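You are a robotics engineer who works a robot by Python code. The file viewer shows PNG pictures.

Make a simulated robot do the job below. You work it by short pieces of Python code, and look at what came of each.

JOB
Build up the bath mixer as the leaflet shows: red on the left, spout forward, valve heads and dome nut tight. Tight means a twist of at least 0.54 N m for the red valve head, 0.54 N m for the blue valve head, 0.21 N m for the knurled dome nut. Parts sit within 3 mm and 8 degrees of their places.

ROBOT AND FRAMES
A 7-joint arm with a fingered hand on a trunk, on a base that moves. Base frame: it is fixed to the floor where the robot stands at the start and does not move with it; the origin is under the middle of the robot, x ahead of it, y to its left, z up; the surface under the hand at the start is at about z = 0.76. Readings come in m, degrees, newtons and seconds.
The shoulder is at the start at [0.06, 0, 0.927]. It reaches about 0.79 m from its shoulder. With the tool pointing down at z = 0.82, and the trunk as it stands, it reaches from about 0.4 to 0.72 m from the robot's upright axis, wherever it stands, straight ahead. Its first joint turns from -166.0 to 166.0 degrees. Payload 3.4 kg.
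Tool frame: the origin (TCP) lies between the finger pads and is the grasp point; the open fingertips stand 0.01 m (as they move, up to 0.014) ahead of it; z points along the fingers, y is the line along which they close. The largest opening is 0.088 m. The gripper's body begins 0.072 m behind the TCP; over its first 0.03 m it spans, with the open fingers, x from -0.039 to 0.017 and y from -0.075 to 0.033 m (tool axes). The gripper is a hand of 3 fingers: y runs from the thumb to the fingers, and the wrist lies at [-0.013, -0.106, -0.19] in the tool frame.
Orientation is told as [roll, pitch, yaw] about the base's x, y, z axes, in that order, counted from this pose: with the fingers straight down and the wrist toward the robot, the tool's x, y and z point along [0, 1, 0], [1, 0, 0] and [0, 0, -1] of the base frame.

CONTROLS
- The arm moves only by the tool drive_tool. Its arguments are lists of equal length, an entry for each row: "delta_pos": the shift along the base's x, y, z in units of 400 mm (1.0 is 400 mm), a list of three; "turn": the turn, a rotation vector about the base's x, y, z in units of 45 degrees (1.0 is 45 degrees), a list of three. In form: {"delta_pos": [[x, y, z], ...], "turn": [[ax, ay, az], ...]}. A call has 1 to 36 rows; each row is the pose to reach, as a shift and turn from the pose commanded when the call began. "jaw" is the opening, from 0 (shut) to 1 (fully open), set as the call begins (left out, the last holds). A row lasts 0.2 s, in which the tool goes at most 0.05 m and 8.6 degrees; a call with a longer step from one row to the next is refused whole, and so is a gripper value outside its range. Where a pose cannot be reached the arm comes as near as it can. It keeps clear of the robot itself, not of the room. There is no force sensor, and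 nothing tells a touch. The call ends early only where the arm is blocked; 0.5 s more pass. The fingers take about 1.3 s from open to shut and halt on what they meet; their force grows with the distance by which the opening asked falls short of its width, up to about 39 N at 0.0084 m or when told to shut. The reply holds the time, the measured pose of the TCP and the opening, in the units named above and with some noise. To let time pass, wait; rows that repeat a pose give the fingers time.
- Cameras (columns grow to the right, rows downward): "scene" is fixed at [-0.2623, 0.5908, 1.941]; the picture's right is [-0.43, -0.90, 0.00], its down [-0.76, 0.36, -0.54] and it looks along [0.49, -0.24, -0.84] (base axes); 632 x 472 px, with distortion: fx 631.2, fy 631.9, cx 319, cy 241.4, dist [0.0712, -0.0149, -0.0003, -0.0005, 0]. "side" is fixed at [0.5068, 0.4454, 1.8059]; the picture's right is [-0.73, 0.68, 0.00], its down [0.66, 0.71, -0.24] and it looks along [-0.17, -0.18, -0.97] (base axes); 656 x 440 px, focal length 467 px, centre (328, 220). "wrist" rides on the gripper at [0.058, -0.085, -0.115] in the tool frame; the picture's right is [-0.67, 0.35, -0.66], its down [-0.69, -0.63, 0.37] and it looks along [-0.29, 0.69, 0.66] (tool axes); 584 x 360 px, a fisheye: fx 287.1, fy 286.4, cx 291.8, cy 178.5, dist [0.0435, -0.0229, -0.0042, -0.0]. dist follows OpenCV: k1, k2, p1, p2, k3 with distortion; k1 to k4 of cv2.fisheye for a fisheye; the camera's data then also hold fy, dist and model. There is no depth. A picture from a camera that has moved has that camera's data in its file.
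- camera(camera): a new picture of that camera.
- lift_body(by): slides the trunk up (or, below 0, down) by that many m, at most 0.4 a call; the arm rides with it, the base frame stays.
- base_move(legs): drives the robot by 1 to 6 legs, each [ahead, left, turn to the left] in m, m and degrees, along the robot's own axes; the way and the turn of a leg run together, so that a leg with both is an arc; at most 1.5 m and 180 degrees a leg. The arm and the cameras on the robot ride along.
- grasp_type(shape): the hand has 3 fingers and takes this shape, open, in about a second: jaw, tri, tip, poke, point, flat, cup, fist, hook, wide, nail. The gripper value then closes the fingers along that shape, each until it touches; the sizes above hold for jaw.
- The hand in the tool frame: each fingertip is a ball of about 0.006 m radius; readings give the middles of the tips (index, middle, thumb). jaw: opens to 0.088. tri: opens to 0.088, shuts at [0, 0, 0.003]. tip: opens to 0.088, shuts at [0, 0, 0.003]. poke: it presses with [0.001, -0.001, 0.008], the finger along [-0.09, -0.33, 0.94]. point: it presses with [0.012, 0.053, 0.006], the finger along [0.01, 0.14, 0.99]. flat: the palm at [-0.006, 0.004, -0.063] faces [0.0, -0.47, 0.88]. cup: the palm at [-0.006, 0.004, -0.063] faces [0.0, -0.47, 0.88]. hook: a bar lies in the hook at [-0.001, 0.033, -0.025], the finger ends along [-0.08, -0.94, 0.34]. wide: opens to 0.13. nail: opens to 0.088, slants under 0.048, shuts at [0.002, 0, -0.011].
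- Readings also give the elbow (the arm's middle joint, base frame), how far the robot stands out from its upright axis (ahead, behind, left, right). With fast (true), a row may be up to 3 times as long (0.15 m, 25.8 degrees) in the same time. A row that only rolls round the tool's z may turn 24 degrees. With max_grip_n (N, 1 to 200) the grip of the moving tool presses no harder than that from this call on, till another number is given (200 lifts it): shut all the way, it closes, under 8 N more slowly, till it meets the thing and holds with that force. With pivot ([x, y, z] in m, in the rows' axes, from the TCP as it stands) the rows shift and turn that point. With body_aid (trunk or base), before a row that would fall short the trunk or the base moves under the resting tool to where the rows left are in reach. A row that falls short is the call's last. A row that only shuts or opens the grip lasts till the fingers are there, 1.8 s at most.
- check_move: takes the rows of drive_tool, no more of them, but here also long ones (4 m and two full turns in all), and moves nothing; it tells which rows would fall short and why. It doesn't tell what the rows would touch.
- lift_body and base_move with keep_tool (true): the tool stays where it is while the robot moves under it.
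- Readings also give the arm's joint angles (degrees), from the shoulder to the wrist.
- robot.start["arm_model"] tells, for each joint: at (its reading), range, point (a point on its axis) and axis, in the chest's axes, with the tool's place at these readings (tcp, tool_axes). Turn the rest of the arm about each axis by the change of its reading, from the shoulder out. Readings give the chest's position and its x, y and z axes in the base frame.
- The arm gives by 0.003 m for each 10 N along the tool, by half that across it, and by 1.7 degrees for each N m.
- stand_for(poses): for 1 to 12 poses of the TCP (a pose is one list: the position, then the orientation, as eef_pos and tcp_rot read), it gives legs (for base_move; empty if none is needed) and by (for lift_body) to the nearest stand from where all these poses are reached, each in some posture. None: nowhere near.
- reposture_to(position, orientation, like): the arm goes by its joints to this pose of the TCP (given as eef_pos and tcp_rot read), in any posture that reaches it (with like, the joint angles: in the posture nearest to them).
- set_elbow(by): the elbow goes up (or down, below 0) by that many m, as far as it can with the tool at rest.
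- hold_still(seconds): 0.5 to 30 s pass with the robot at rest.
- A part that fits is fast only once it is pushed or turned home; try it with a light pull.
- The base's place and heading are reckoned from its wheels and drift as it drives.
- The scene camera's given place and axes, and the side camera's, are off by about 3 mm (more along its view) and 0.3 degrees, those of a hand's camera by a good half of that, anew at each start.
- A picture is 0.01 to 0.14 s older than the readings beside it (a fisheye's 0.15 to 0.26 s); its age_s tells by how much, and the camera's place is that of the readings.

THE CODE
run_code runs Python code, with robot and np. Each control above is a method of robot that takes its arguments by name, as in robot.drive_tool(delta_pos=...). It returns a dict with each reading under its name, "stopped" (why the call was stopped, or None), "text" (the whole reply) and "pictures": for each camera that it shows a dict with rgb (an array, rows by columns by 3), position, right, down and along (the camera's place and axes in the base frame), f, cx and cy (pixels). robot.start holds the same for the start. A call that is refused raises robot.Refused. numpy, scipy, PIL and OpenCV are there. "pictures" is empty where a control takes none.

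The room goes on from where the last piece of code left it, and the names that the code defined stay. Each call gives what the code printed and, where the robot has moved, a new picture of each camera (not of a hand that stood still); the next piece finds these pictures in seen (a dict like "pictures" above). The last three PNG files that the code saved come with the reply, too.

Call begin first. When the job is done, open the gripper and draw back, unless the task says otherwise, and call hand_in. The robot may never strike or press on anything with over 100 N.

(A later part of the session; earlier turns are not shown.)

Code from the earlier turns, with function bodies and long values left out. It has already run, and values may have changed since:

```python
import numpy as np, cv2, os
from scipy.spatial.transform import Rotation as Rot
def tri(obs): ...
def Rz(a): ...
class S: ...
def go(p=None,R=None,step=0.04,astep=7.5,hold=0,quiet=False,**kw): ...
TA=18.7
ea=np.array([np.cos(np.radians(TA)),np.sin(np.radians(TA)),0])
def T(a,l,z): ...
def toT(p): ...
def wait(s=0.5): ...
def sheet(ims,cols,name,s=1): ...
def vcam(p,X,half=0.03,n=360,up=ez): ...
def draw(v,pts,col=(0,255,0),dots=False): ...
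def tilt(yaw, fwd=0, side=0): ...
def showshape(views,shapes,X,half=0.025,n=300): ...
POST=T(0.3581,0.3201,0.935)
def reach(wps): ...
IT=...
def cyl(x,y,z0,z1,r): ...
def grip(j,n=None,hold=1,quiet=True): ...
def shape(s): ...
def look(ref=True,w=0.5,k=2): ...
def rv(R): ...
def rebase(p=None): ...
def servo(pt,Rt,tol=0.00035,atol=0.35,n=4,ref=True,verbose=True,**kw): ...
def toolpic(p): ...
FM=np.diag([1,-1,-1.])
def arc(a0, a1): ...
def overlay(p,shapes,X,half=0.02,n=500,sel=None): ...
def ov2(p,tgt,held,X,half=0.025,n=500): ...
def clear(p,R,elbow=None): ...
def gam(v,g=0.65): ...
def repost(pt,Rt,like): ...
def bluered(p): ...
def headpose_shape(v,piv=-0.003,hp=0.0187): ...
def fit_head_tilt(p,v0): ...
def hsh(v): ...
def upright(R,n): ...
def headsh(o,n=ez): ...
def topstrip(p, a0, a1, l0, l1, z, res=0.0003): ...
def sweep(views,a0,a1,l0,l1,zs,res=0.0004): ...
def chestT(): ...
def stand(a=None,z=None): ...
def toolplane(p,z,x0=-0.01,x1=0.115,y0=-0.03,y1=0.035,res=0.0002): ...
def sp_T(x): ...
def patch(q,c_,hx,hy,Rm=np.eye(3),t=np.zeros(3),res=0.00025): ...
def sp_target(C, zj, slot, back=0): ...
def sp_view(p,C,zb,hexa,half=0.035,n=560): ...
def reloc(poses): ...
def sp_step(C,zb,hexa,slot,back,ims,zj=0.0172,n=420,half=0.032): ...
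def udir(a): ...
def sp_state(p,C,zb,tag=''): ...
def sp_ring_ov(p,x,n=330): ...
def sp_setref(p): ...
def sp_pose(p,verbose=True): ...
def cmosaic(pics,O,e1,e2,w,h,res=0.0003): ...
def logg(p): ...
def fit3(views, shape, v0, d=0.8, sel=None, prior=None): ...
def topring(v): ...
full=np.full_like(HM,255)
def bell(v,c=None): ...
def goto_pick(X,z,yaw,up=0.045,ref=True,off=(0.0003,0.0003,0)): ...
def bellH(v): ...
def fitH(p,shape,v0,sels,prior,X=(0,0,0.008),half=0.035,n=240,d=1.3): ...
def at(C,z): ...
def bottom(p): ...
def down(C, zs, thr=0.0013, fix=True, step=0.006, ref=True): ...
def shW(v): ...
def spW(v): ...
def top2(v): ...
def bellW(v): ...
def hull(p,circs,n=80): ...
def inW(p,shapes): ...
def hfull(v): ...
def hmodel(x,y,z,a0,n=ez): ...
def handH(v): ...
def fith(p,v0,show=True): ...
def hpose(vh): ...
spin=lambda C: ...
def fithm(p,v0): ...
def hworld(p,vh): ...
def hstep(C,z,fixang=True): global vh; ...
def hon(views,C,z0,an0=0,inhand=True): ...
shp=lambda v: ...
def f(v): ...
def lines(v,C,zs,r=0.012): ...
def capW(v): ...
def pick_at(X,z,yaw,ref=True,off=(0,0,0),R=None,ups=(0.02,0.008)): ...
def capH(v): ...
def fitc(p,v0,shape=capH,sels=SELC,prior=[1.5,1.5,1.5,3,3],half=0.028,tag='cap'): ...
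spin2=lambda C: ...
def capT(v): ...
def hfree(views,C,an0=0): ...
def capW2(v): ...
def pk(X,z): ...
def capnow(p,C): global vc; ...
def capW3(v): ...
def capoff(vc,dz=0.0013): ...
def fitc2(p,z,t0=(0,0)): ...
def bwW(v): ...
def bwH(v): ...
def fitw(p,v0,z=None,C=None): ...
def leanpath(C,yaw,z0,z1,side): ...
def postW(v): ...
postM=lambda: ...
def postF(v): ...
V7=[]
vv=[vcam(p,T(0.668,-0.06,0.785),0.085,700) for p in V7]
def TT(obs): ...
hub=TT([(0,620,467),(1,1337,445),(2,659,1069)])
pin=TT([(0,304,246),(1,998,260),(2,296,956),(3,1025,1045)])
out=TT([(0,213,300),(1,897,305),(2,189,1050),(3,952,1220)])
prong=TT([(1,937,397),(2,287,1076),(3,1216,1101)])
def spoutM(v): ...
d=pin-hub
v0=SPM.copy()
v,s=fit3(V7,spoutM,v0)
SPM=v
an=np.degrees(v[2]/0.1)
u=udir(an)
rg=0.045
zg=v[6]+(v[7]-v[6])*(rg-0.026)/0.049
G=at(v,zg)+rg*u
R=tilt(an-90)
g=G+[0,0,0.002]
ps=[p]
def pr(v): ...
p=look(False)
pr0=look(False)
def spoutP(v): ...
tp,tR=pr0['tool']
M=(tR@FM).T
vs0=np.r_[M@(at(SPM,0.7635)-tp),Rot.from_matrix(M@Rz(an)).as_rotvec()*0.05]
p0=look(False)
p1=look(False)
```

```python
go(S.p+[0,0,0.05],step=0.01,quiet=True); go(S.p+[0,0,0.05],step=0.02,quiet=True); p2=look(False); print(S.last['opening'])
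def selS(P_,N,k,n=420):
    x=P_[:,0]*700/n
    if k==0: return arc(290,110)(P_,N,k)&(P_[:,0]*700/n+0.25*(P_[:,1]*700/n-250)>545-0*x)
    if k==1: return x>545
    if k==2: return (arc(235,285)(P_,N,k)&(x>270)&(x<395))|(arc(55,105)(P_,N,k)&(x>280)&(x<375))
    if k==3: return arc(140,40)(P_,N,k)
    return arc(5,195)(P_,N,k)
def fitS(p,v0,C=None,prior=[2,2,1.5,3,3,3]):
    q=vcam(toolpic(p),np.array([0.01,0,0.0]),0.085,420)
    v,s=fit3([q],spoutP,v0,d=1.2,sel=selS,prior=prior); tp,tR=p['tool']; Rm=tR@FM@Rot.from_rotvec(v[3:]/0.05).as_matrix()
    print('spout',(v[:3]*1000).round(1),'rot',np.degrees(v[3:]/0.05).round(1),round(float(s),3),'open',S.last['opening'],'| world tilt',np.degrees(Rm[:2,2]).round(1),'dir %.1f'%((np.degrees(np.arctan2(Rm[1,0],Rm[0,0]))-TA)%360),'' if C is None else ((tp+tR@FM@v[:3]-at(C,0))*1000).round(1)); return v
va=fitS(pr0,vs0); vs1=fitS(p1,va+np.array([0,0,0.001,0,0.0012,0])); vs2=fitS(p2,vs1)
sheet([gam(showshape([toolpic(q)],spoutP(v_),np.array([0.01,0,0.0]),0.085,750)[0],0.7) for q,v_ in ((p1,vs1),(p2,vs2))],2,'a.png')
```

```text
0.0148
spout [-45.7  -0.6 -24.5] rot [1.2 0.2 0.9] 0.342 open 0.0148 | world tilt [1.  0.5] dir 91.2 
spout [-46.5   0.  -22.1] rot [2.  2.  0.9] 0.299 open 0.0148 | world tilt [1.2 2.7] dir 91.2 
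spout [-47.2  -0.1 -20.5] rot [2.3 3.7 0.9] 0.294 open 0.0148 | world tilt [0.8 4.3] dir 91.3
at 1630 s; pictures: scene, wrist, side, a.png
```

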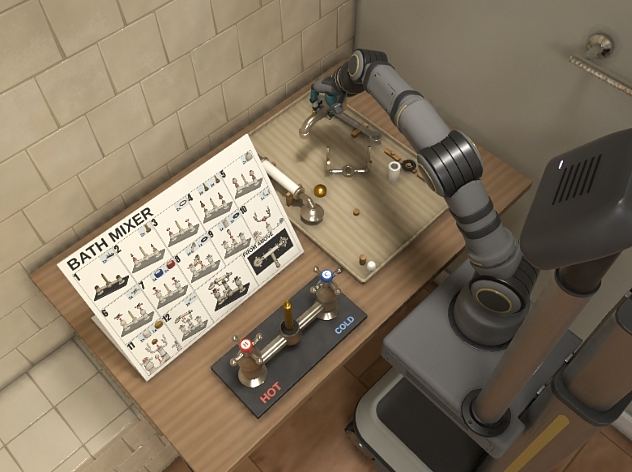

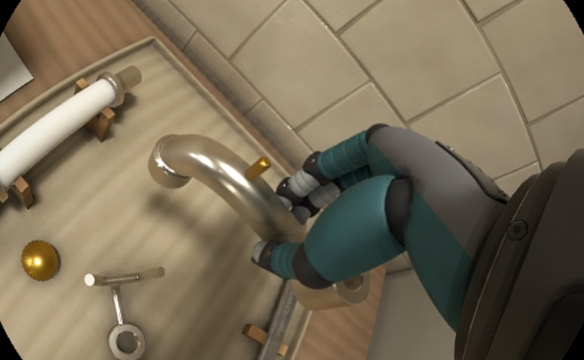

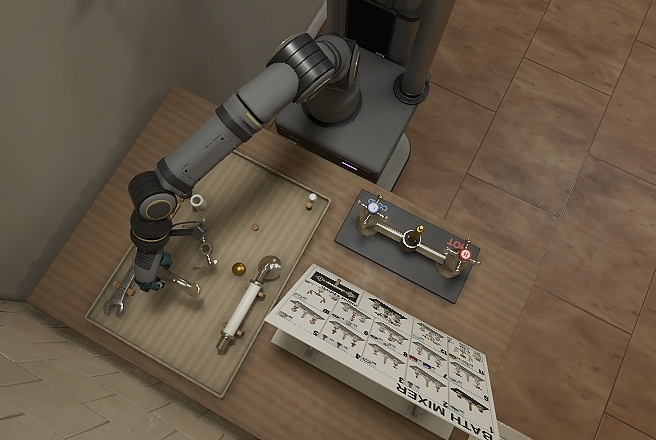

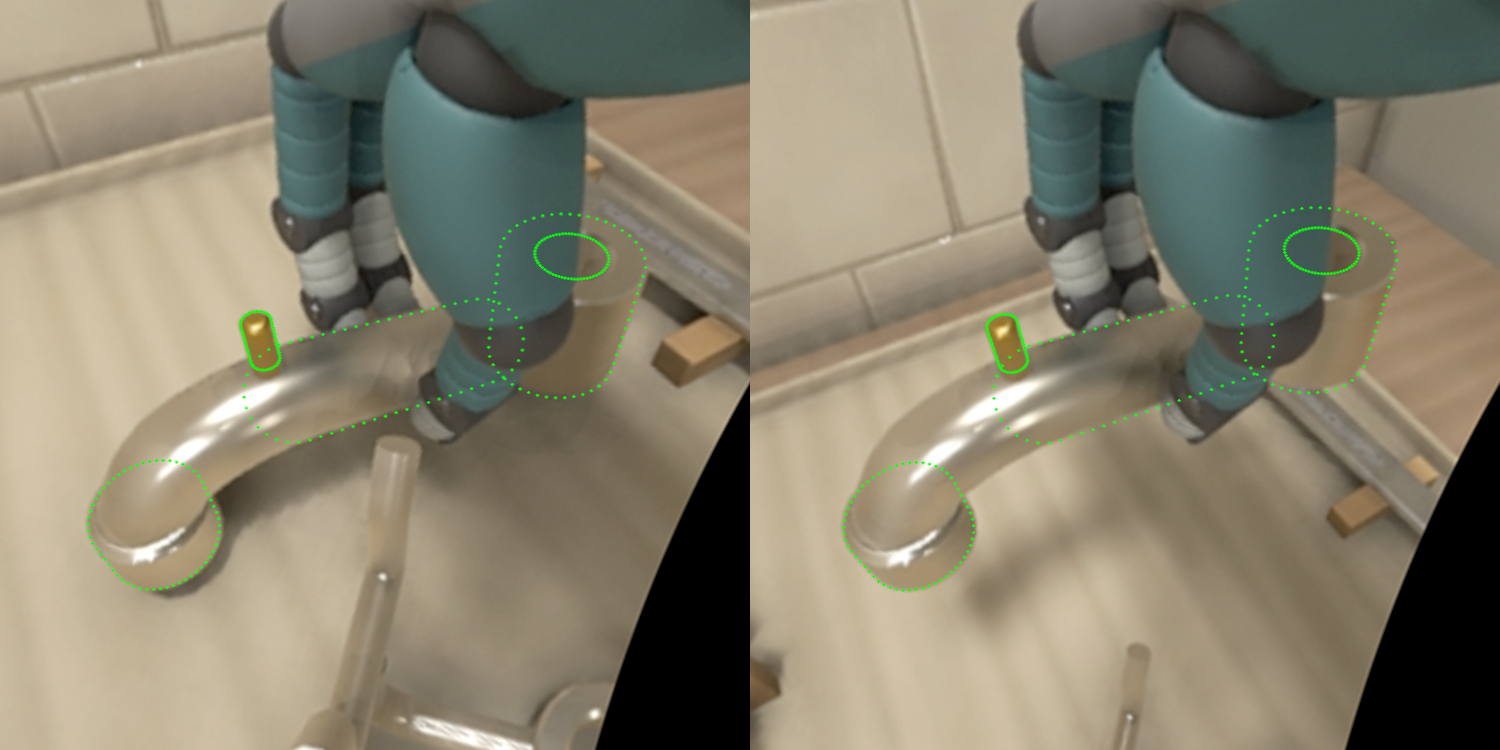

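```python
vS=vs2
def sp_pose_for(vS,X,dirT):
    Rm=Rot.from_rotvec(vS[3:]/0.05).as_matrix(); Rt=Rz(dirT+TA)@Rm.T@FM
    return np.array(X)-Rt@FM@vS[:3],Rt
Xd=T(0.70,-0.115,0.7635)
g_,Rt=sp_pose_for(vS,Xd+[0,0,0.02],90.5); go(g_+[0,0,0.04],Rt,quiet=True,step=0.02); go(g_,Rt,quiet=True,step=0.015)
p=look(False); vS=fitS(p,vS,Xd); rebase(p)
g_,Rt=sp_pose_for(vS,Xd+[0,0,0.003],90.5); go(g_,Rt,quiet=True,step=0.006); p=look(False); vS=fitS(p,vS,Xd); rebase(p)
g_,Rt=sp_pose_for(vS,Xd+[0,0,-0.0012],90.5); go(g_,Rt,quiet=True,step=0.003); p=look(False); print(((p['tool'][0]-S.p)*1000).round(2)); vS=fitS(p,vS,Xd)
```

```text
spout [-47.8   0.5 -18.7] rot [2.4 5.2 0.5] 0.32 open 0.0145 | world tilt [-0.2  1.6] dir 89.7 [ -1.7  -1.1 785. ]
spout [-48.4  -0.2 -17. ] rot [2.5 6.9 0.7] 0.328 open 0.0142 | world tilt [-0.5  1.6] dir 90.5 [  0.5  -0.5 767.2]
[-0.34  0.56  0.68]
spout [-48.3  -0.2 -16.7] rot [3.4 7.2 1.6] 0.352 open 0.0128 | world tilt [0.5 0.4] dir 91.5 [ -0.4   0.7 763.2]
at 1636 s; pictures: scene, wrist, side
```

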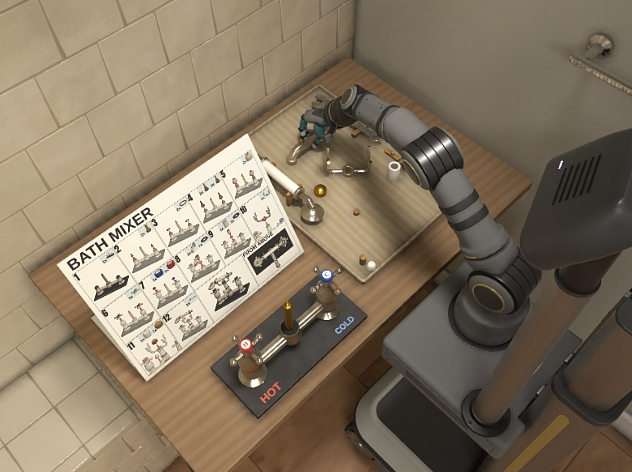

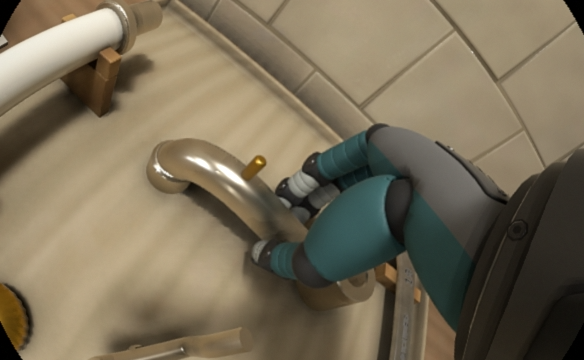

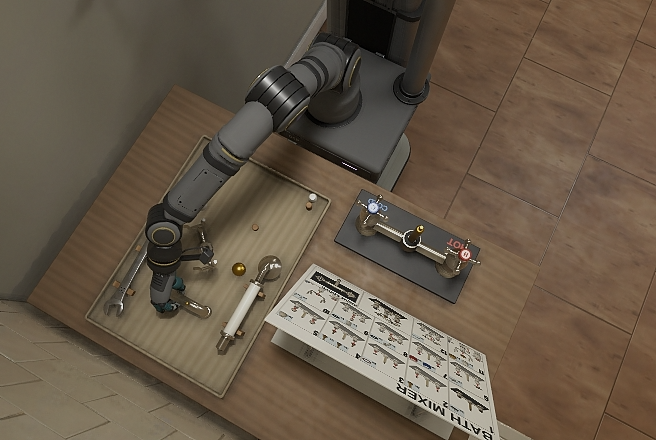

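```python
grip(0.34,hold=2); p=look(False); vS=fitS(p,vS,Xd); rebase(p)
def sp_world(p,vS):
    tp,tR=p['tool']; Rm=tR@FM@Rot.from_rotvec(vS[3:]/0.05).as_matrix(); return tp+tR@FM@vS[:3],np.degrees(np.arctan2(Rm[1,0],Rm[0,0]))
def sp_in(p,X,an):
    tp,tR=p['tool']; M=(tR@FM).T; return np.r_[M@(at(X,0.7635)-tp),Rot.from_matrix(M@Rz(an)).as_rotvec()*0.05]
def spW3(v): return spoutP([v[0],v[1],0.7635,0,0,v[2]])
X,an=sp_world(p,vS); rg=0.053; R=tilt(an-90); g=at(X,0.7905)+rg*udir(an)
go(g,R,quiet=True,step=0.004,astep=3); p=look(False); e=p['tool'][0]-g; print((e*1000).round(2)); rebase(p)
if np.linalg.norm(e)>0.001: go(g,R,quiet=True); p=look(False); print(((p['tool'][0]-g)*1000).round(2))
vS=fitS(p,sp_in(p,X,an),Xd)
grip(0.13,hold=3); p0=look(False); vS=fitS(p0,vS,Xd)
go(S.p+[0,0,0.015],step=0.005,quiet=True); p1=look(False); vS=fitS(p1,vS,Xd)
wait(3); p2=look(False); vS=fitS(p2,vS,Xd)
sheet([gam(showshape([toolpic(p2)],spoutP(vS),np.array([0.01,0,0.0]),0.085,750)[0],0.7)],1,'a.png')
```

```text
spout [-48.2   0.9 -15.2] rot [3.4 7.6 1.2] 0.344 open 0.0286 | world tilt [0.3 0.8] dir 91.2 [  0.1  -0.2 763.2]
[0.76 0.34 1.  ]
[-1.61 -0.05 -0.38]
spout [-52.7  -0.3 -26.7] rot [ 0.8  0.1 -0.1] 0.358 open 0.0286 | world tilt [0.7 0.3] dir 91.2 [ -1.1   0.2 763.4]
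spout [-52.5   1.3 -26. ] rot [ 1.  -0.9 -0.8] 0.358 open 0.0135 | world tilt [ 1.  -0.5] dir 90.4 [ -1.7  -1.4 765.6]
spout [-51.8   0.9 -26.8] rot [ 2.  -2.1  0.9] 0.387 open 0.0146 | world tilt [ 2.5 -1.4] dir 92.1 [ -1.    0.7 779.2]
spout [-52.    1.1 -26.6] rot [ 2.  -2.   0.4] 0.396 open 0.0142 | world tilt [ 2.5 -1.3] dir 91.6 [ -1.1   0.3 779.4]
at 1650 s; pictures: scene, wrist, side, a.png
```

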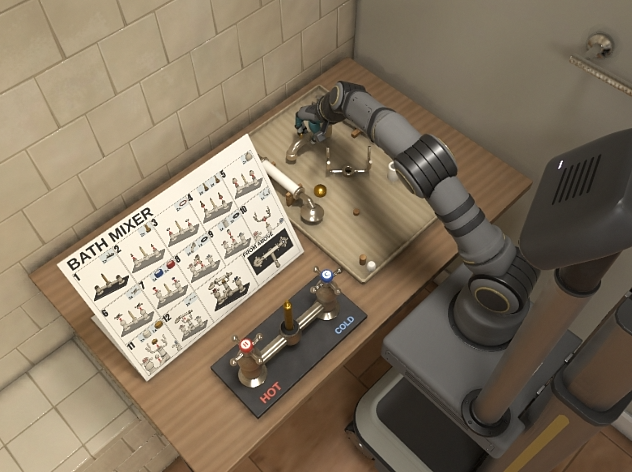

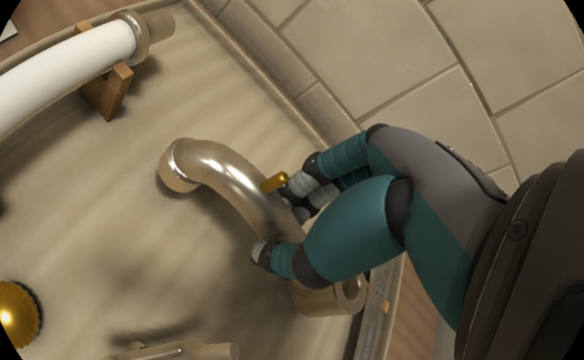

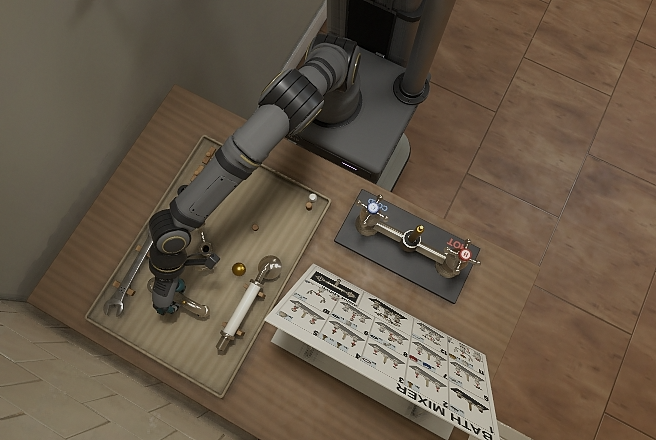

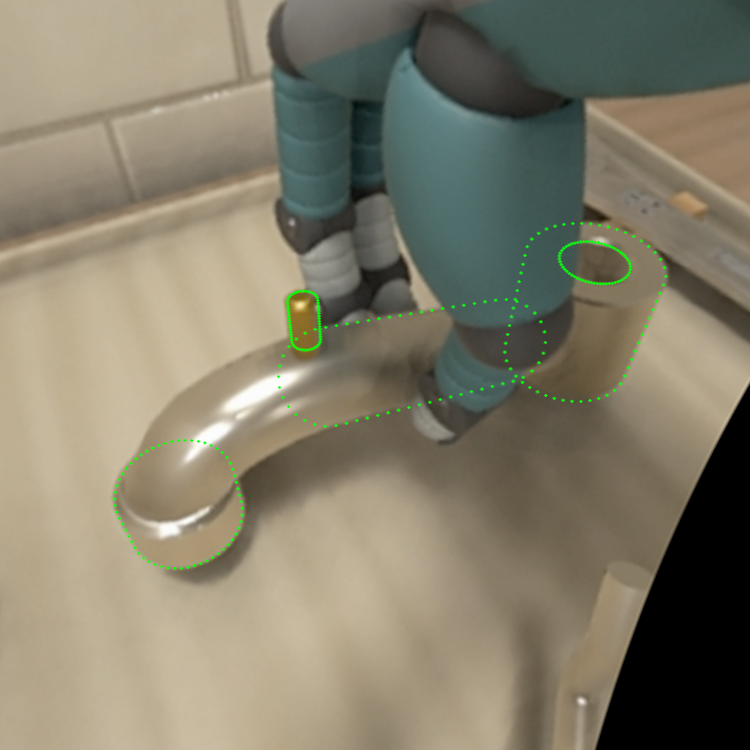

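```python
go(S.p+[0,0,0.07],step=0.015,quiet=True)
wps=[(T(0.66,-0.06,0.94),tilt(22)),(T(0.52,-0.02,1.0),tilt(55)),(T(0.38,0.15,1.02),tilt(98)),(T(0.306,0.32,1.01),tilt(108.7))]
print(reach(wps+[(T(0.306,0.32,0.86),tilt(108.7))]),[min(clear(*w).values()) for w in wps])
for w in wps: go(*w,quiet=True,step=0.03,astep=6); print(S.last['joint angles'],S.last['opening'])
p=look(); print(p['nlm']); vS=fitS(p,vS,POST)
postM=lambda:[cyl(POST[0],POST[1],0.837,0.922,0.0078),cyl(POST[0],POST[1],0.924,0.938,0.0043)]
v=gam(ov2(p,postM(),spoutP(vS),at(POST,0.96)-0.04*ea,0.1,800),0.7); sheet([v],1,'a.png')
```

```text
(True, 'every row is in reach\nfingertips at the last pose, as now bent (base frame): [[0.173, 0.411, 0.858], [0.185, 0.418, 0.858], [0.187, 0.39, 0.859]]') [np.float64(0.148), np.float64(0.139), np.float64(0.213), np.float64(0.282)]
[-20.7, 27.3, -42.9, 79.2, 38.9, 47.8, -34.8] 0.0142
[-23.5, -3.6, -37.8, 99.0, 29.6, 62.1, -60.2] 0.0142
[-39.2, -21.2, -21.9, 110.9, 25.8, 71.8, -66.4] 0.014
[-49.1, -11.7, -1.6, 105.9, 27.8, 60.1, -51.4] 0.0126
37
spout [-52.    2.1 -27.1] rot [ 1.5 -4.9 -1.6] 0.438 open 0.0122 | world tilt [4.1 3. ] dir 178.5 [ -0.3  -0.9 984.4]
at 1660 s; pictures: scene, wrist, side, a.png
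```

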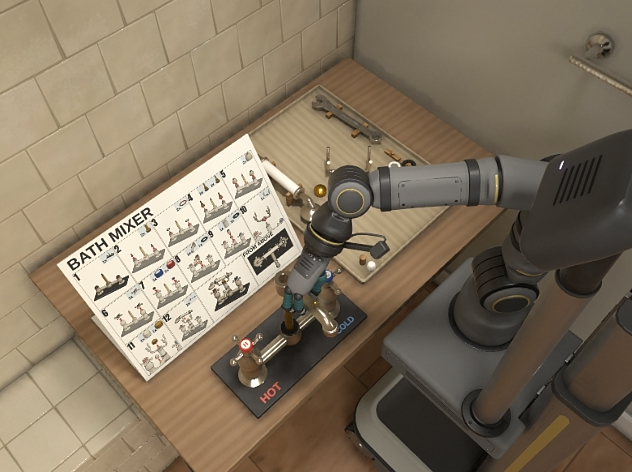

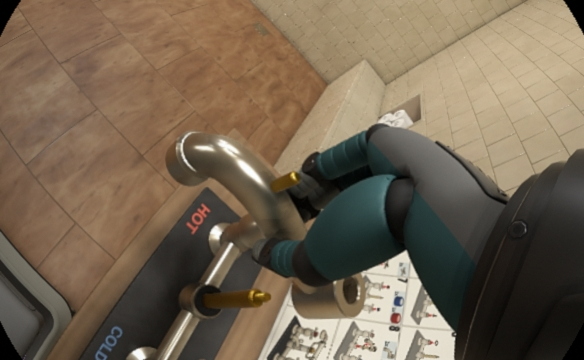

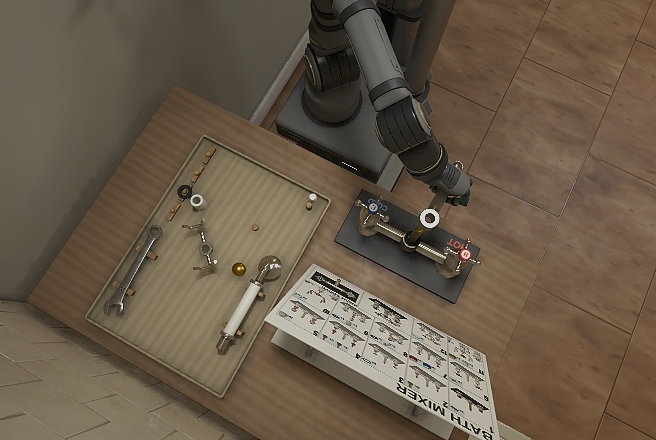

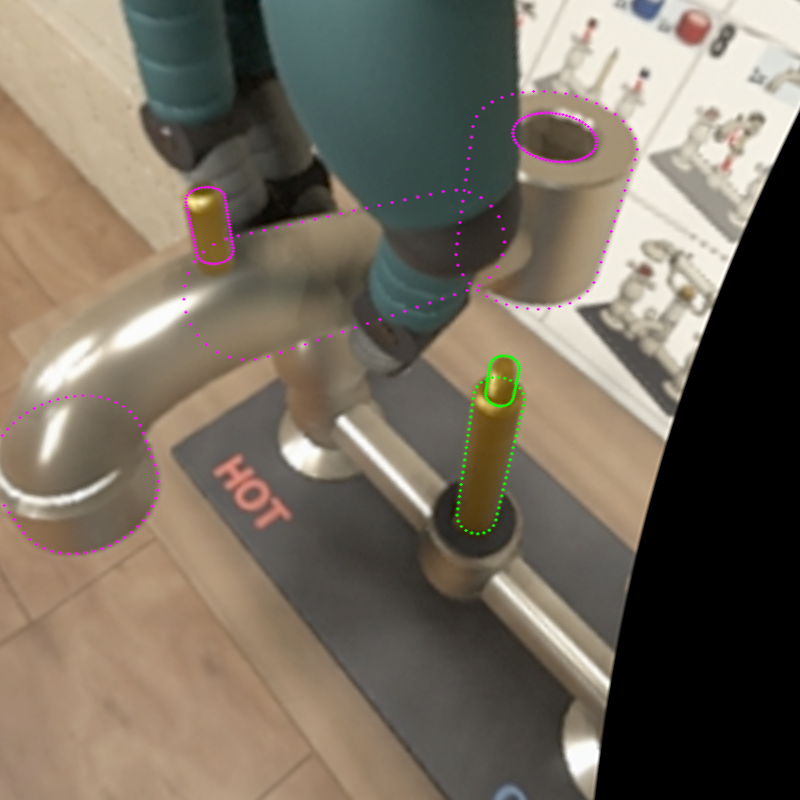

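```python
BIAS=np.array([0,0,0,np.radians(0.9)*0.05,0,0])
def sp_step2(z,dirT=180,step=0.006,relabel=True):
    global vS
    g_,Rt=sp_pose_for(vS-BIAS,at(POST,z),dirT); go(g_,Rt,quiet=True,step=step,astep=3); p=look(); e=p['tool'][0]-S.p; r_=rv(p['tool'][1]@S.R.T)
    print('z %.0f e'%(z*1000),(e*1000).round(1),'rot',r_.round(1),'lm',p['nlm'],end=' '); vS=fitS(p,vS,POST,prior=[2,2,1,3,3,3])
    ok=np.linalg.norm(r_)<0.45 and np.linalg.norm(e)<0.003
    if relabel and ok: rebase(p)
    return p,ok
rebase(p); ps=[]
for z in (0.955,0.942,0.930,0.925,0.920,0.912):
    p,ok=sp_step2(z,step=0.012 if z>0.94 else 0.005); ps.append(p)
    if not ok: break
sheet([gam(ov2(q,postM(),[],at(POST,0.935),0.045,400),0.7) for q in ps],3,'a.png')
```

```text
z 955 e [-0.8  0.  -1. ] rot [-0.   0.3 -0.2] lm 34 spout [-52.5   2.7 -26.5] rot [ 1.  -3.8 -1.8] 0.455 open 0.0118 | world tilt [-0.9 -0. ] dir 179.5 [ -0.2  -0.6 954.4]
z 942 e [0.1 0.8 0.2] rot [ 0.4 -0.4  0. ] lm 34 spout [-53.5   2.2 -25.4] rot [ 1.8 -1.8 -1.3] 0.423 open 0.0116 | world tilt [-3.   0.6] dir 180.5 [  0.9   1.8 943.9]
at 1663 s; pictures: scene, wrist, side, a.png
```

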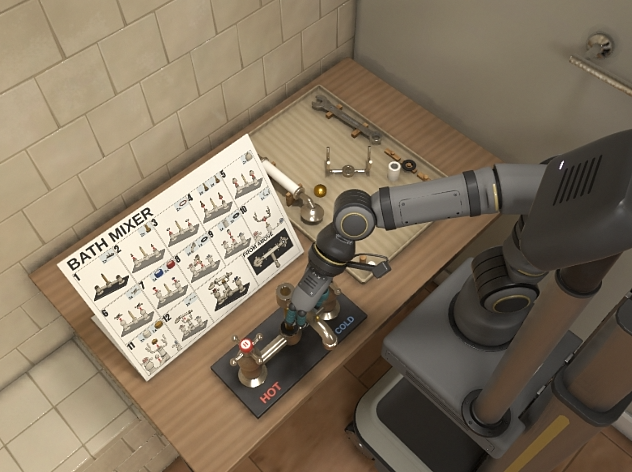

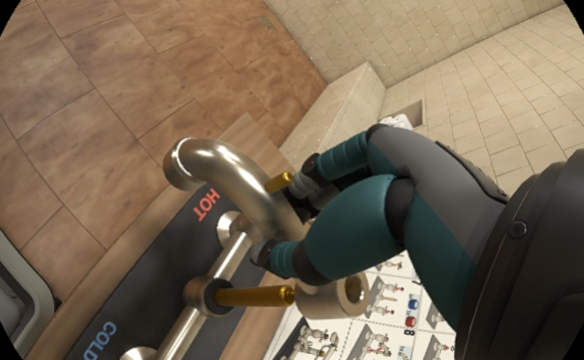

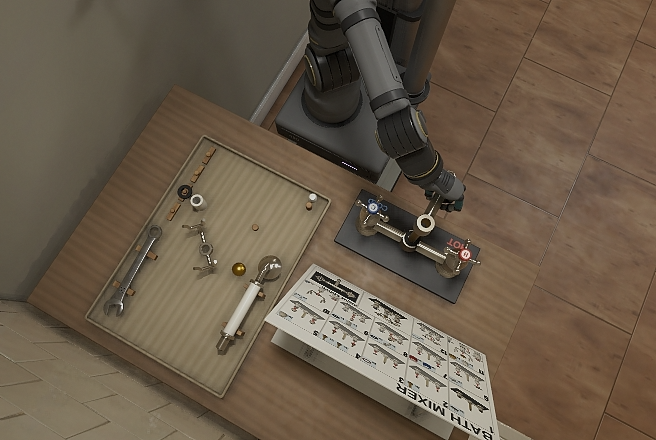

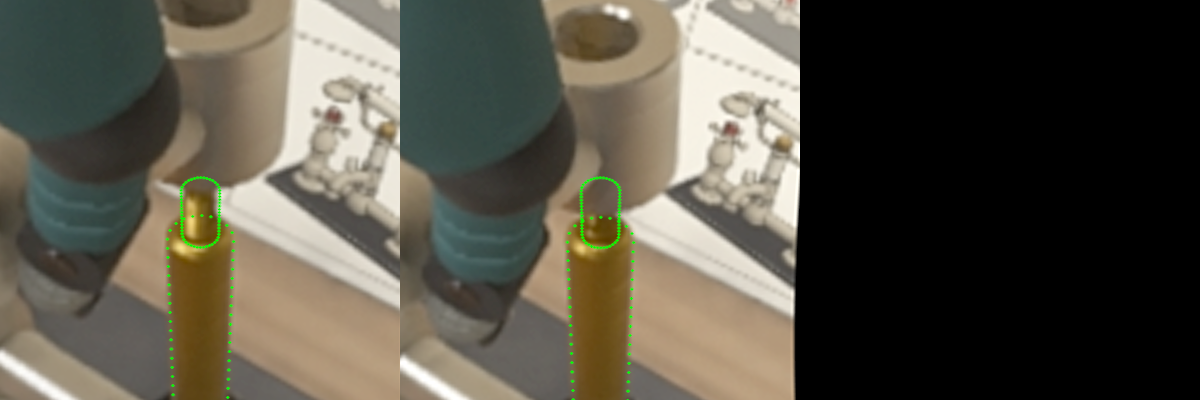

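```python
def sp_step2(z,dirT=180,step=0.006,relabel=True):
    global vS
    g_,Rt=sp_pose_for(vS-BIAS,at(POST,z),dirT); go(g_,Rt,quiet=True,step=step,astep=3); p=look(w=0.5); e=p['tool'][0]-S.p; r_=rv(p['tool'][1]@S.R.T)
    print('z %.0f e'%(z*1000),(e*1000).round(1),'rot',r_.round(1),'lm',p['nlm'],end=' '); vS=fitS(p,vS,POST,prior=[2,2,1,3,3,3])
    ok=np.linalg.norm(r_)<0.85 and np.linalg.norm(e)<0.0028
    if relabel and ok and e[2]<0.0013: rebase(p)
    return p,ok
rebase(ps[-1]); ps=[]
for z in (0.930,0.924,0.919,0.912):
    p,ok=sp_step2(z,step=0.006); ps.append(p)
    if not ok: break
sheet([gam(ov2(q,postM(),[],at(POST,0.935),0.045,400),0.7) for q in ps],4,'a.png')
```

```text
z 930 e [ 0.6 -0.1  0.2] rot [-0.4  0.   0. ] lm 31 spout [-52.9   2.8 -25.9] rot [ 1.8 -3.9 -1.5] 0.458 open 0.0127 | world tilt [1.7 1.9] dir 179.8 [  0.2  -1.  929.5]
z 924 e [ 0.1 -0.4 -0.9] rot [ 0.2 -0.   0.2] lm 30 spout [-53.5   1.9 -24.6] rot [ 2.1 -2.3 -1.1] 0.437 open 0.0111 | world tilt [-1.9  0.4] dir 180.6 [  0.2   0.9 924.5]
z 919 e [-0.3  0.2  0.6] rot [0.2 0.2 0.1] lm 23 spout [-54.3   2.3 -23.7] rot [ 2.3 -0.7 -1.2] 0.451 open 0.0124 | world tilt [-1.7  0.4] dir 180.0 [  0.4   0.3 920.5]
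z 912 e [ 0.  -0.8 -0.1] rot [-0.1  0.1  0.1] lm 20 spout [-54.5   1.7 -23.2] rot [ 1.2 -1.  -1. ] 0.463 open 0.013 | world tilt [0.4 0.1] dir 180.3 [ -0.   -0.2 912.3]
at 1669 s; pictures: scene, wrist, side, a.png
```

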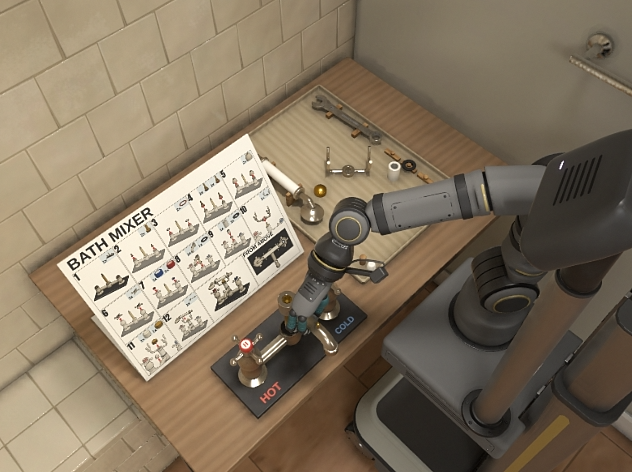

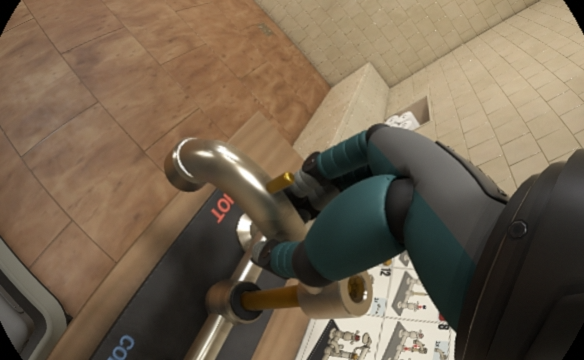

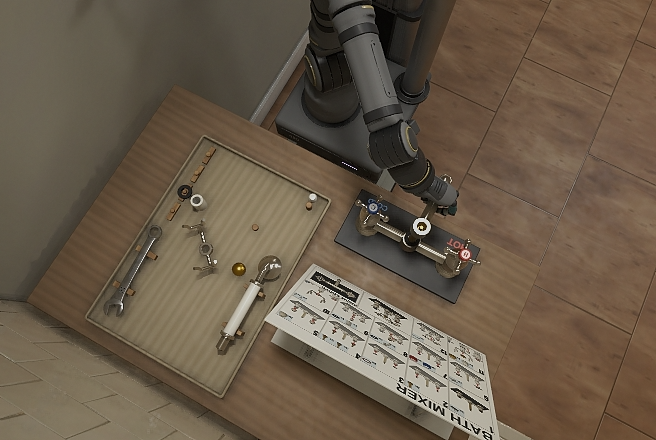

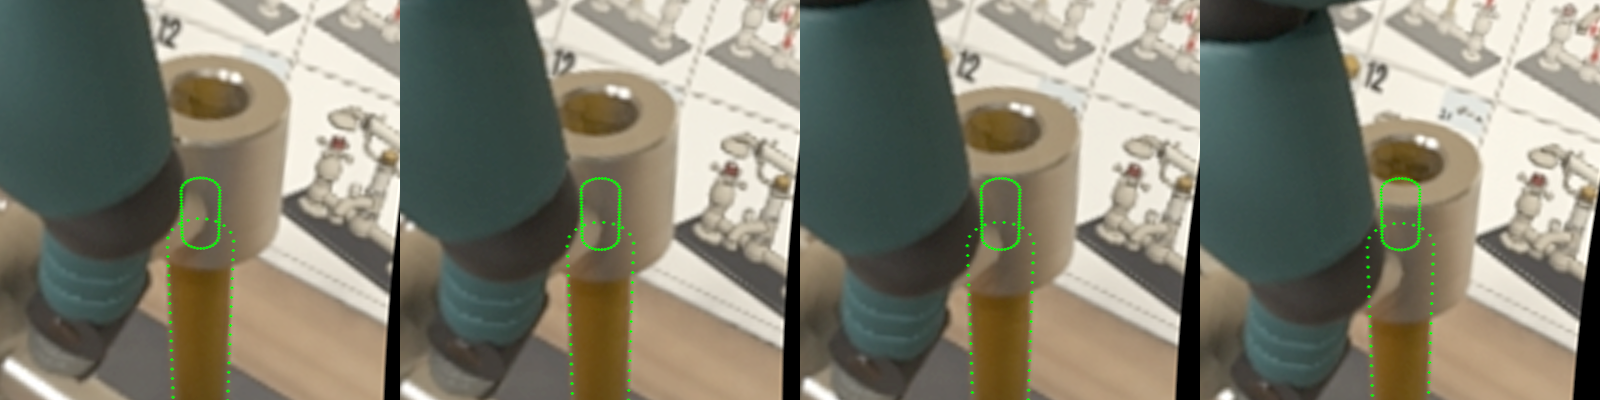

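```python
ps=[]
for z in (0.900,0.886,0.872,0.858,0.846,0.839,0.835):
    p,ok=sp_step2(z,step=0.007); ps.append(p)
    if not ok: break
sheet([gam(ov2(q,postM(),[],at(POST,0.88),0.06,400),0.7) for q in ps],4,'a.png')
```

```text
z 900 e [ 0.1  0.1 -0.2] rot [-0.3  0.  -0.2] lm 17 spout [-54.    1.7 -23.7] rot [ 1.5 -2.3 -0.9] 0.457 open 0.0107 | world tilt [0.8 1.8] dir 179.8 [ -0.3  -0.4 899.2]
z 886 e [ 0.2  0.4 -0.1] rot [ 0.1 -0.  -0.1] lm 13 spout [-54.4   1.9 -23. ] rot [ 1.5 -1.6 -1.1] 0.43 open 0.0115 | world tilt [-1.   0.6] dir 179.7 [  0.6   0.3 886.7]
z 872 e [ 0.4 -0.6 -0.5] rot [ 0.  -0.1  0.2] lm 11 spout [-54.2   2.4 -22.4] rot [ 6.1 -2.7 -3.4] 0.235 open 0.0101 | world tilt [-0.7  5.4] dir 177.8 [  0.3  -1.  872.1]
z 858 e [-0.   0.3  0.4] rot [-0.  -0.  -0.1] lm 13 spout [-54.2   2.7 -22.3] rot [ 5.6 -1.9 -1.8] 0.111 open 0.0102 | world tilt [-0.9  0.1] dir 181.5 [  0.2  -0.  858.5]
z 846 e [ 0.4 -2.5 -0.9] rot [-0.   0.1 -0.2] lm 4 spout [-55.1   3.  -22.2] rot [ 5.1 -3.7 -0.4] 0.176 open 0.0102 | world tilt [1.6 1.1] dir 181.1 [  1.3  -2.6 845.2]
z 839 e [-0.1  2.2  1. ] rot [-0.1  0.   0.2] lm 5 spout [-55.4   2.8 -22. ] rot [ 4.5 -3.2 -1. ] 0.18 open 0.0102 | world tilt [-0.4  0.2] dir 179.5 [  0.    2.5 840.1]
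z 835 e [-1.4  0.   0.4] rot [0.3 0.1 0.1] lm 4 spout [-57.2   3.2 -20.9] rot [ 5.9 -1.4 -0.5] 0.362 open 0.0107 | world tilt [-2.4  1.3] dir 180.5 [  0.3   0.3 836.5]
at 1679 s; pictures: scene, wrist, side, a.png
```

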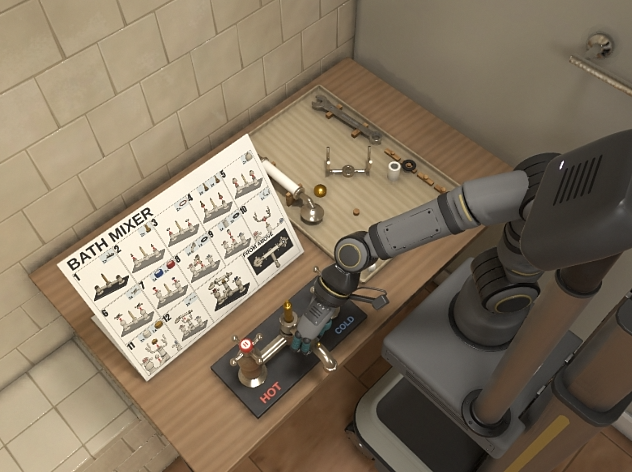

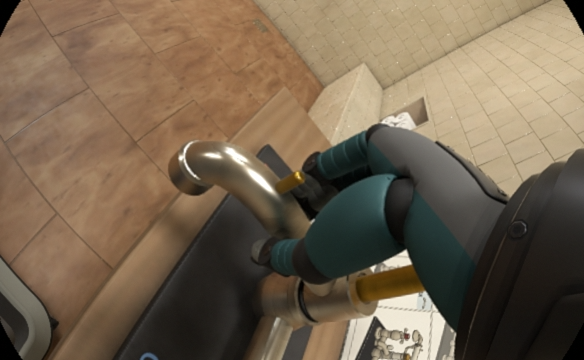

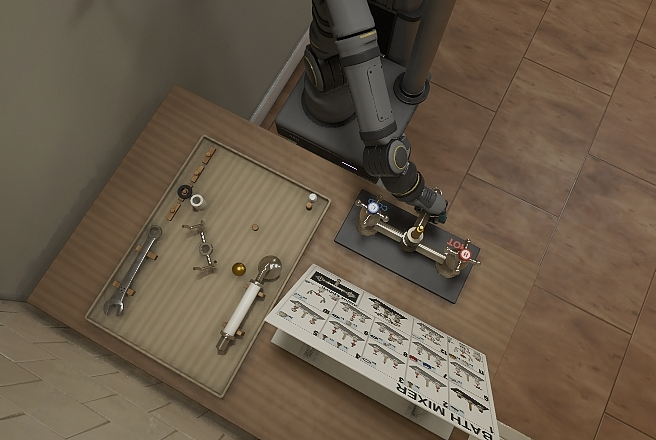

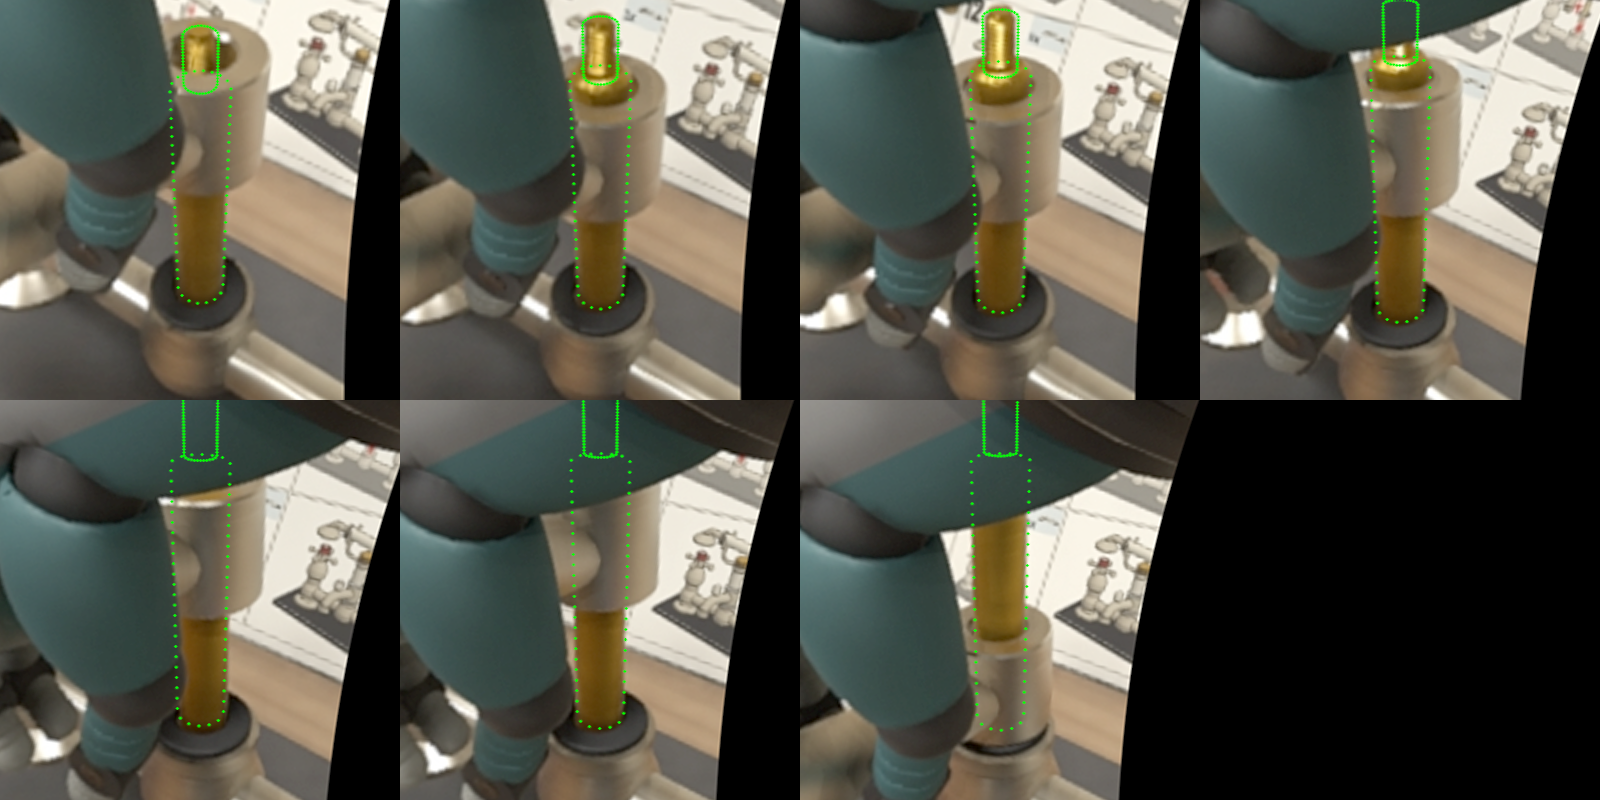

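```python
print(S.last['fingertips'])
grip(0.42,hold=2); p=look(); rebase(p); pa=p
go(S.p+[0,0,0.06],step=0.008,quiet=True); vs=[look()]
go(T(0.31,0.32,0.96),tilt(75),quiet=True); vs.append(look())
go(T(0.33,0.32,0.96),tilt(35),quiet=True); vs.append(look())
for q in vs: q['mask']=full
def spoutOn(v): 
    rvv=Rot.from_matrix(Rot.from_rotvec([v[3]/0.05,v[4]/0.05,0]).as_matrix()@Rz(180+TA+np.degrees(v[5]/0.1))).as_rotvec()*0.05
    m=spoutP([v[0],v[1],v[2],*rvv]); return [m[0],m[2],m[3],m[4]]
def fit_spout(vs,v0=None):
    v,s=fit3(vs,spoutOn,[POST[0],POST[1],0.837,0,0,0] if v0 is None else v0)
    print('spout base',((v[:3]-at(POST,0))*1000).round(1),'rotvec',np.degrees(v[3:5]/0.05).round(1),'dir err %.1f'%np.degrees(v[5]/0.1),round(float(s),2)); return v
SPO=fit_spout(vs)
sheet([gam(q,0.7) for q in showshape(vs,spoutOn(SPO),at(POST,0.86)-0.05*ea,0.085,530)],3,'a.png')
```

```text
[[0.0067, 0.012, 0.0029], [-0.0073, 0.012, 0.0043], [-0.0012, -0.0127, 0.0028]]
spout base [  0.7   0.6 837.5] rotvec [ 0.9 -3.3] dir err -0.3 0.5
at 1687 s; pictures: scene, wrist, side, a.png
```

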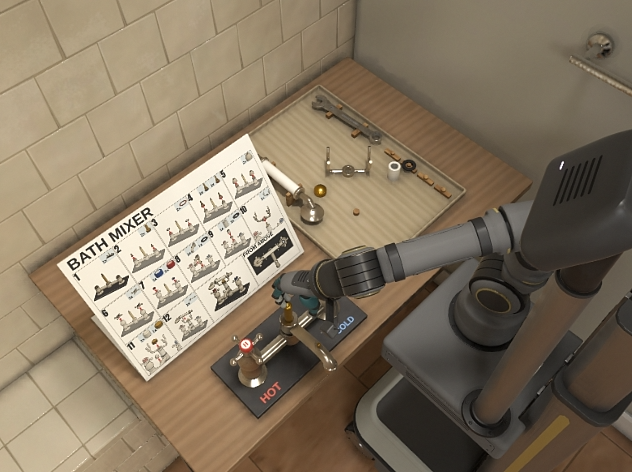

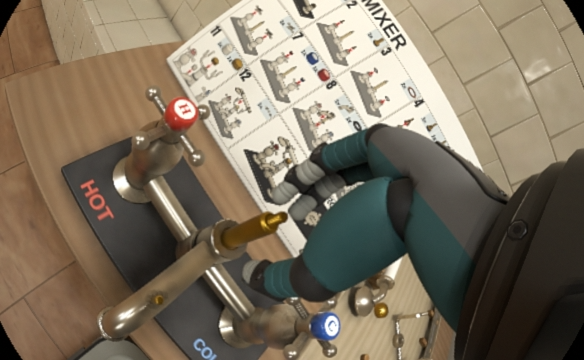

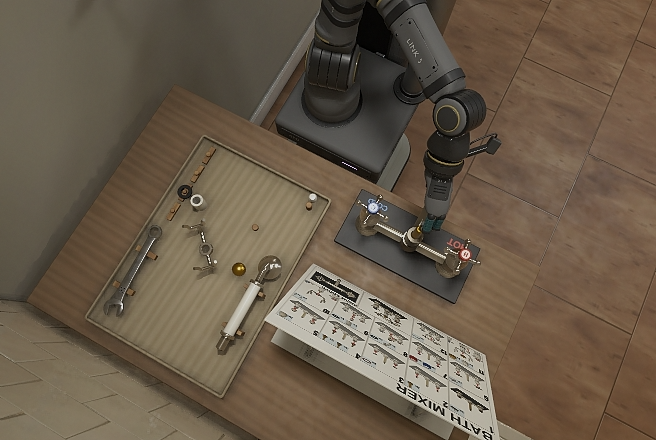

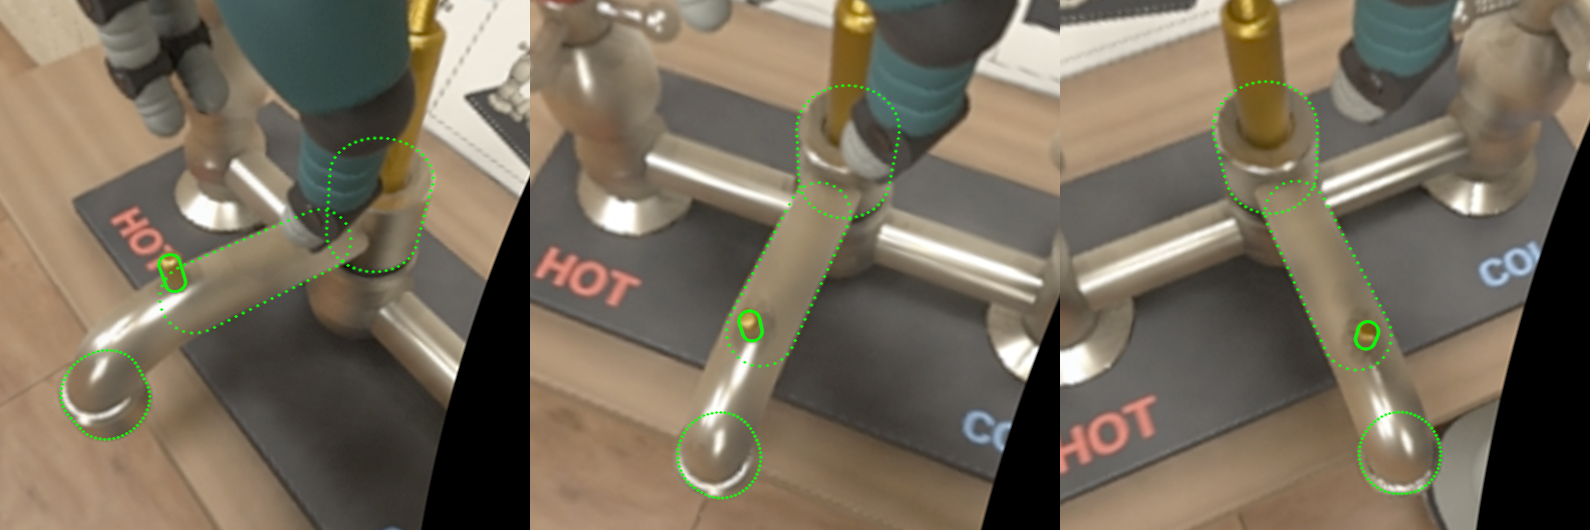

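```python
go(T(0.36,0.28,1.0),tilt(45),quiet=True); go(T(0.48,0.05,0.98),tilt(35),quiet=True); go(T(0.54,-0.14,0.92),tilt(5),quiet=True)
shape('nail'); grip(0.46,5,hold=2)
R=tilt(-25); print(reach([(T(0.4883,-0.1863,0.84),R),(T(0.4883,-0.1863,0.768),R)]))
go(T(0.4883,-0.1863,0.84),R,step=0.025); print(S.last['elbow']); p=look(False); p['mask']=full
v,s=fit3([p],bwW,IT['bw1'][:2]); print(toT(at(v,0)),s); BW=v
sheet([gam(overlay(p,bwW(v),at(v,0.785),0.06,600),0.6)],1,'a.png')
```

```text
(True, 'every row is in reach\nfingertips at the last pose, as now bent (base frame): [[0.546, -0.029, 0.779], [0.516, -0.025, 0.807], [0.497, -0.007, 0.779]]')
 t 1696.7 pos [0.5224, -0.0177, 0.8406] rot [0.2, 0.0, -24.9] open 0.0406 err mm [ 1.4 -0.1  0.4] deg [ 0.2 -0.1 -0.1] q [-2.9, 1.6, -26.5, 125.2, -32.3, 21.3, 47.3] 
[0.1548, 0.0385, 1.187]
[ 0.4893 -0.1873  0.    ] 0.7685946
at 1697 s; pictures: scene, wrist, side, a.png
```

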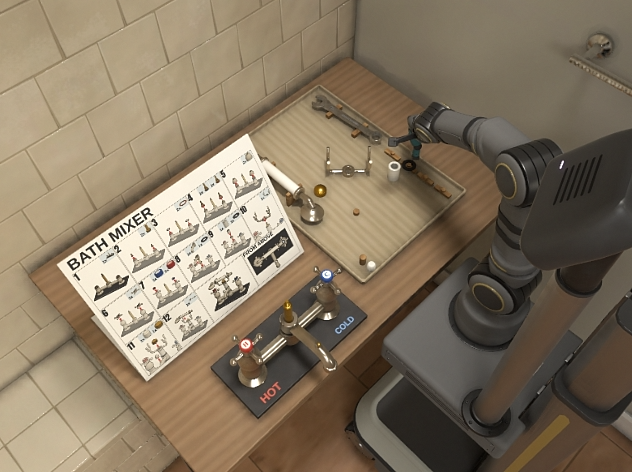

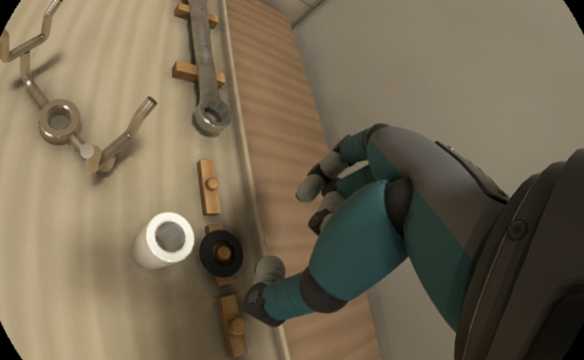

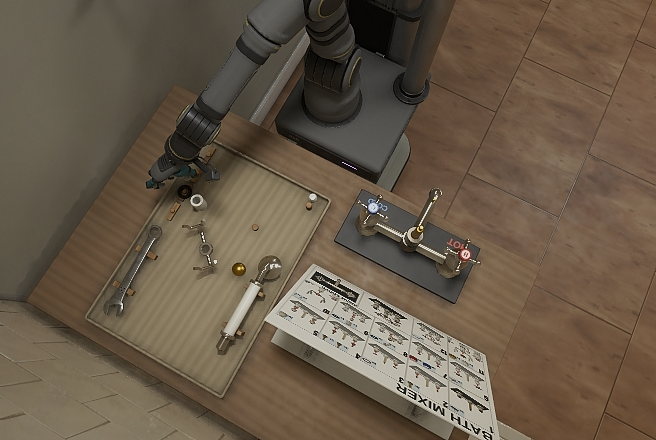

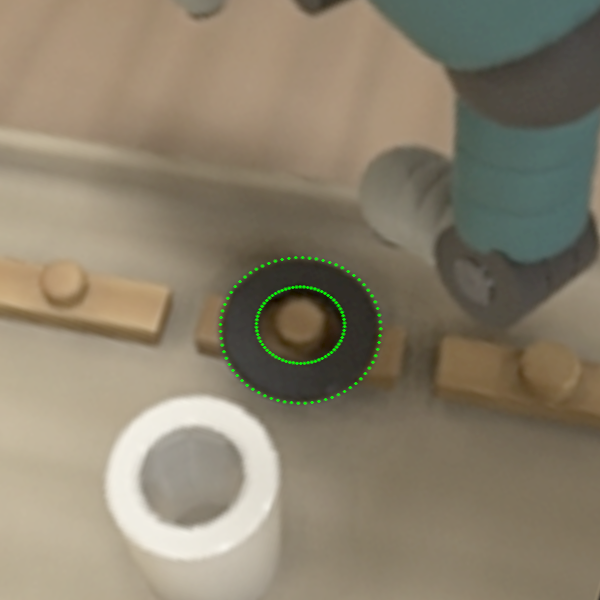

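```python
g=at(BW,0.7684)-R@np.array([0.0015,-0.0005,0]); rebase(p); ps=[]
for u in (0.035,0.018,0.006,0.0):
    go(g+[0,0,u],R,quiet=True,step=0.008 if u>0.01 else 0.004); p=look(False); e=p['tool'][0]-S.p; print(u,(e*1000).round(2)); ps.append(p)
    if e[2]>0.0025: break
    if u>0: rebase(p)
if np.linalg.norm(e)>0.0015 and e[2]<0.0025: rebase(p); go(g,R,quiet=True); p=look(False); print(((p['tool'][0]-g)*1000).round(2)); ps.append(p)
sheet([gam(overlay(q,bwW(BW),at(BW,0.79),0.06,400),0.6) for q in ps[-4:]],4,'a.png')
```

```text
0.035 [-1.14  0.86  0.03]
0.018 [ 1.09 -1.71  0.37]
0.006 [-0.51  1.39 -0.8 ]
0.0 [ 0.61 -1.15  0.61]
at 1704 s; pictures: scene, wrist, side, a.png
```

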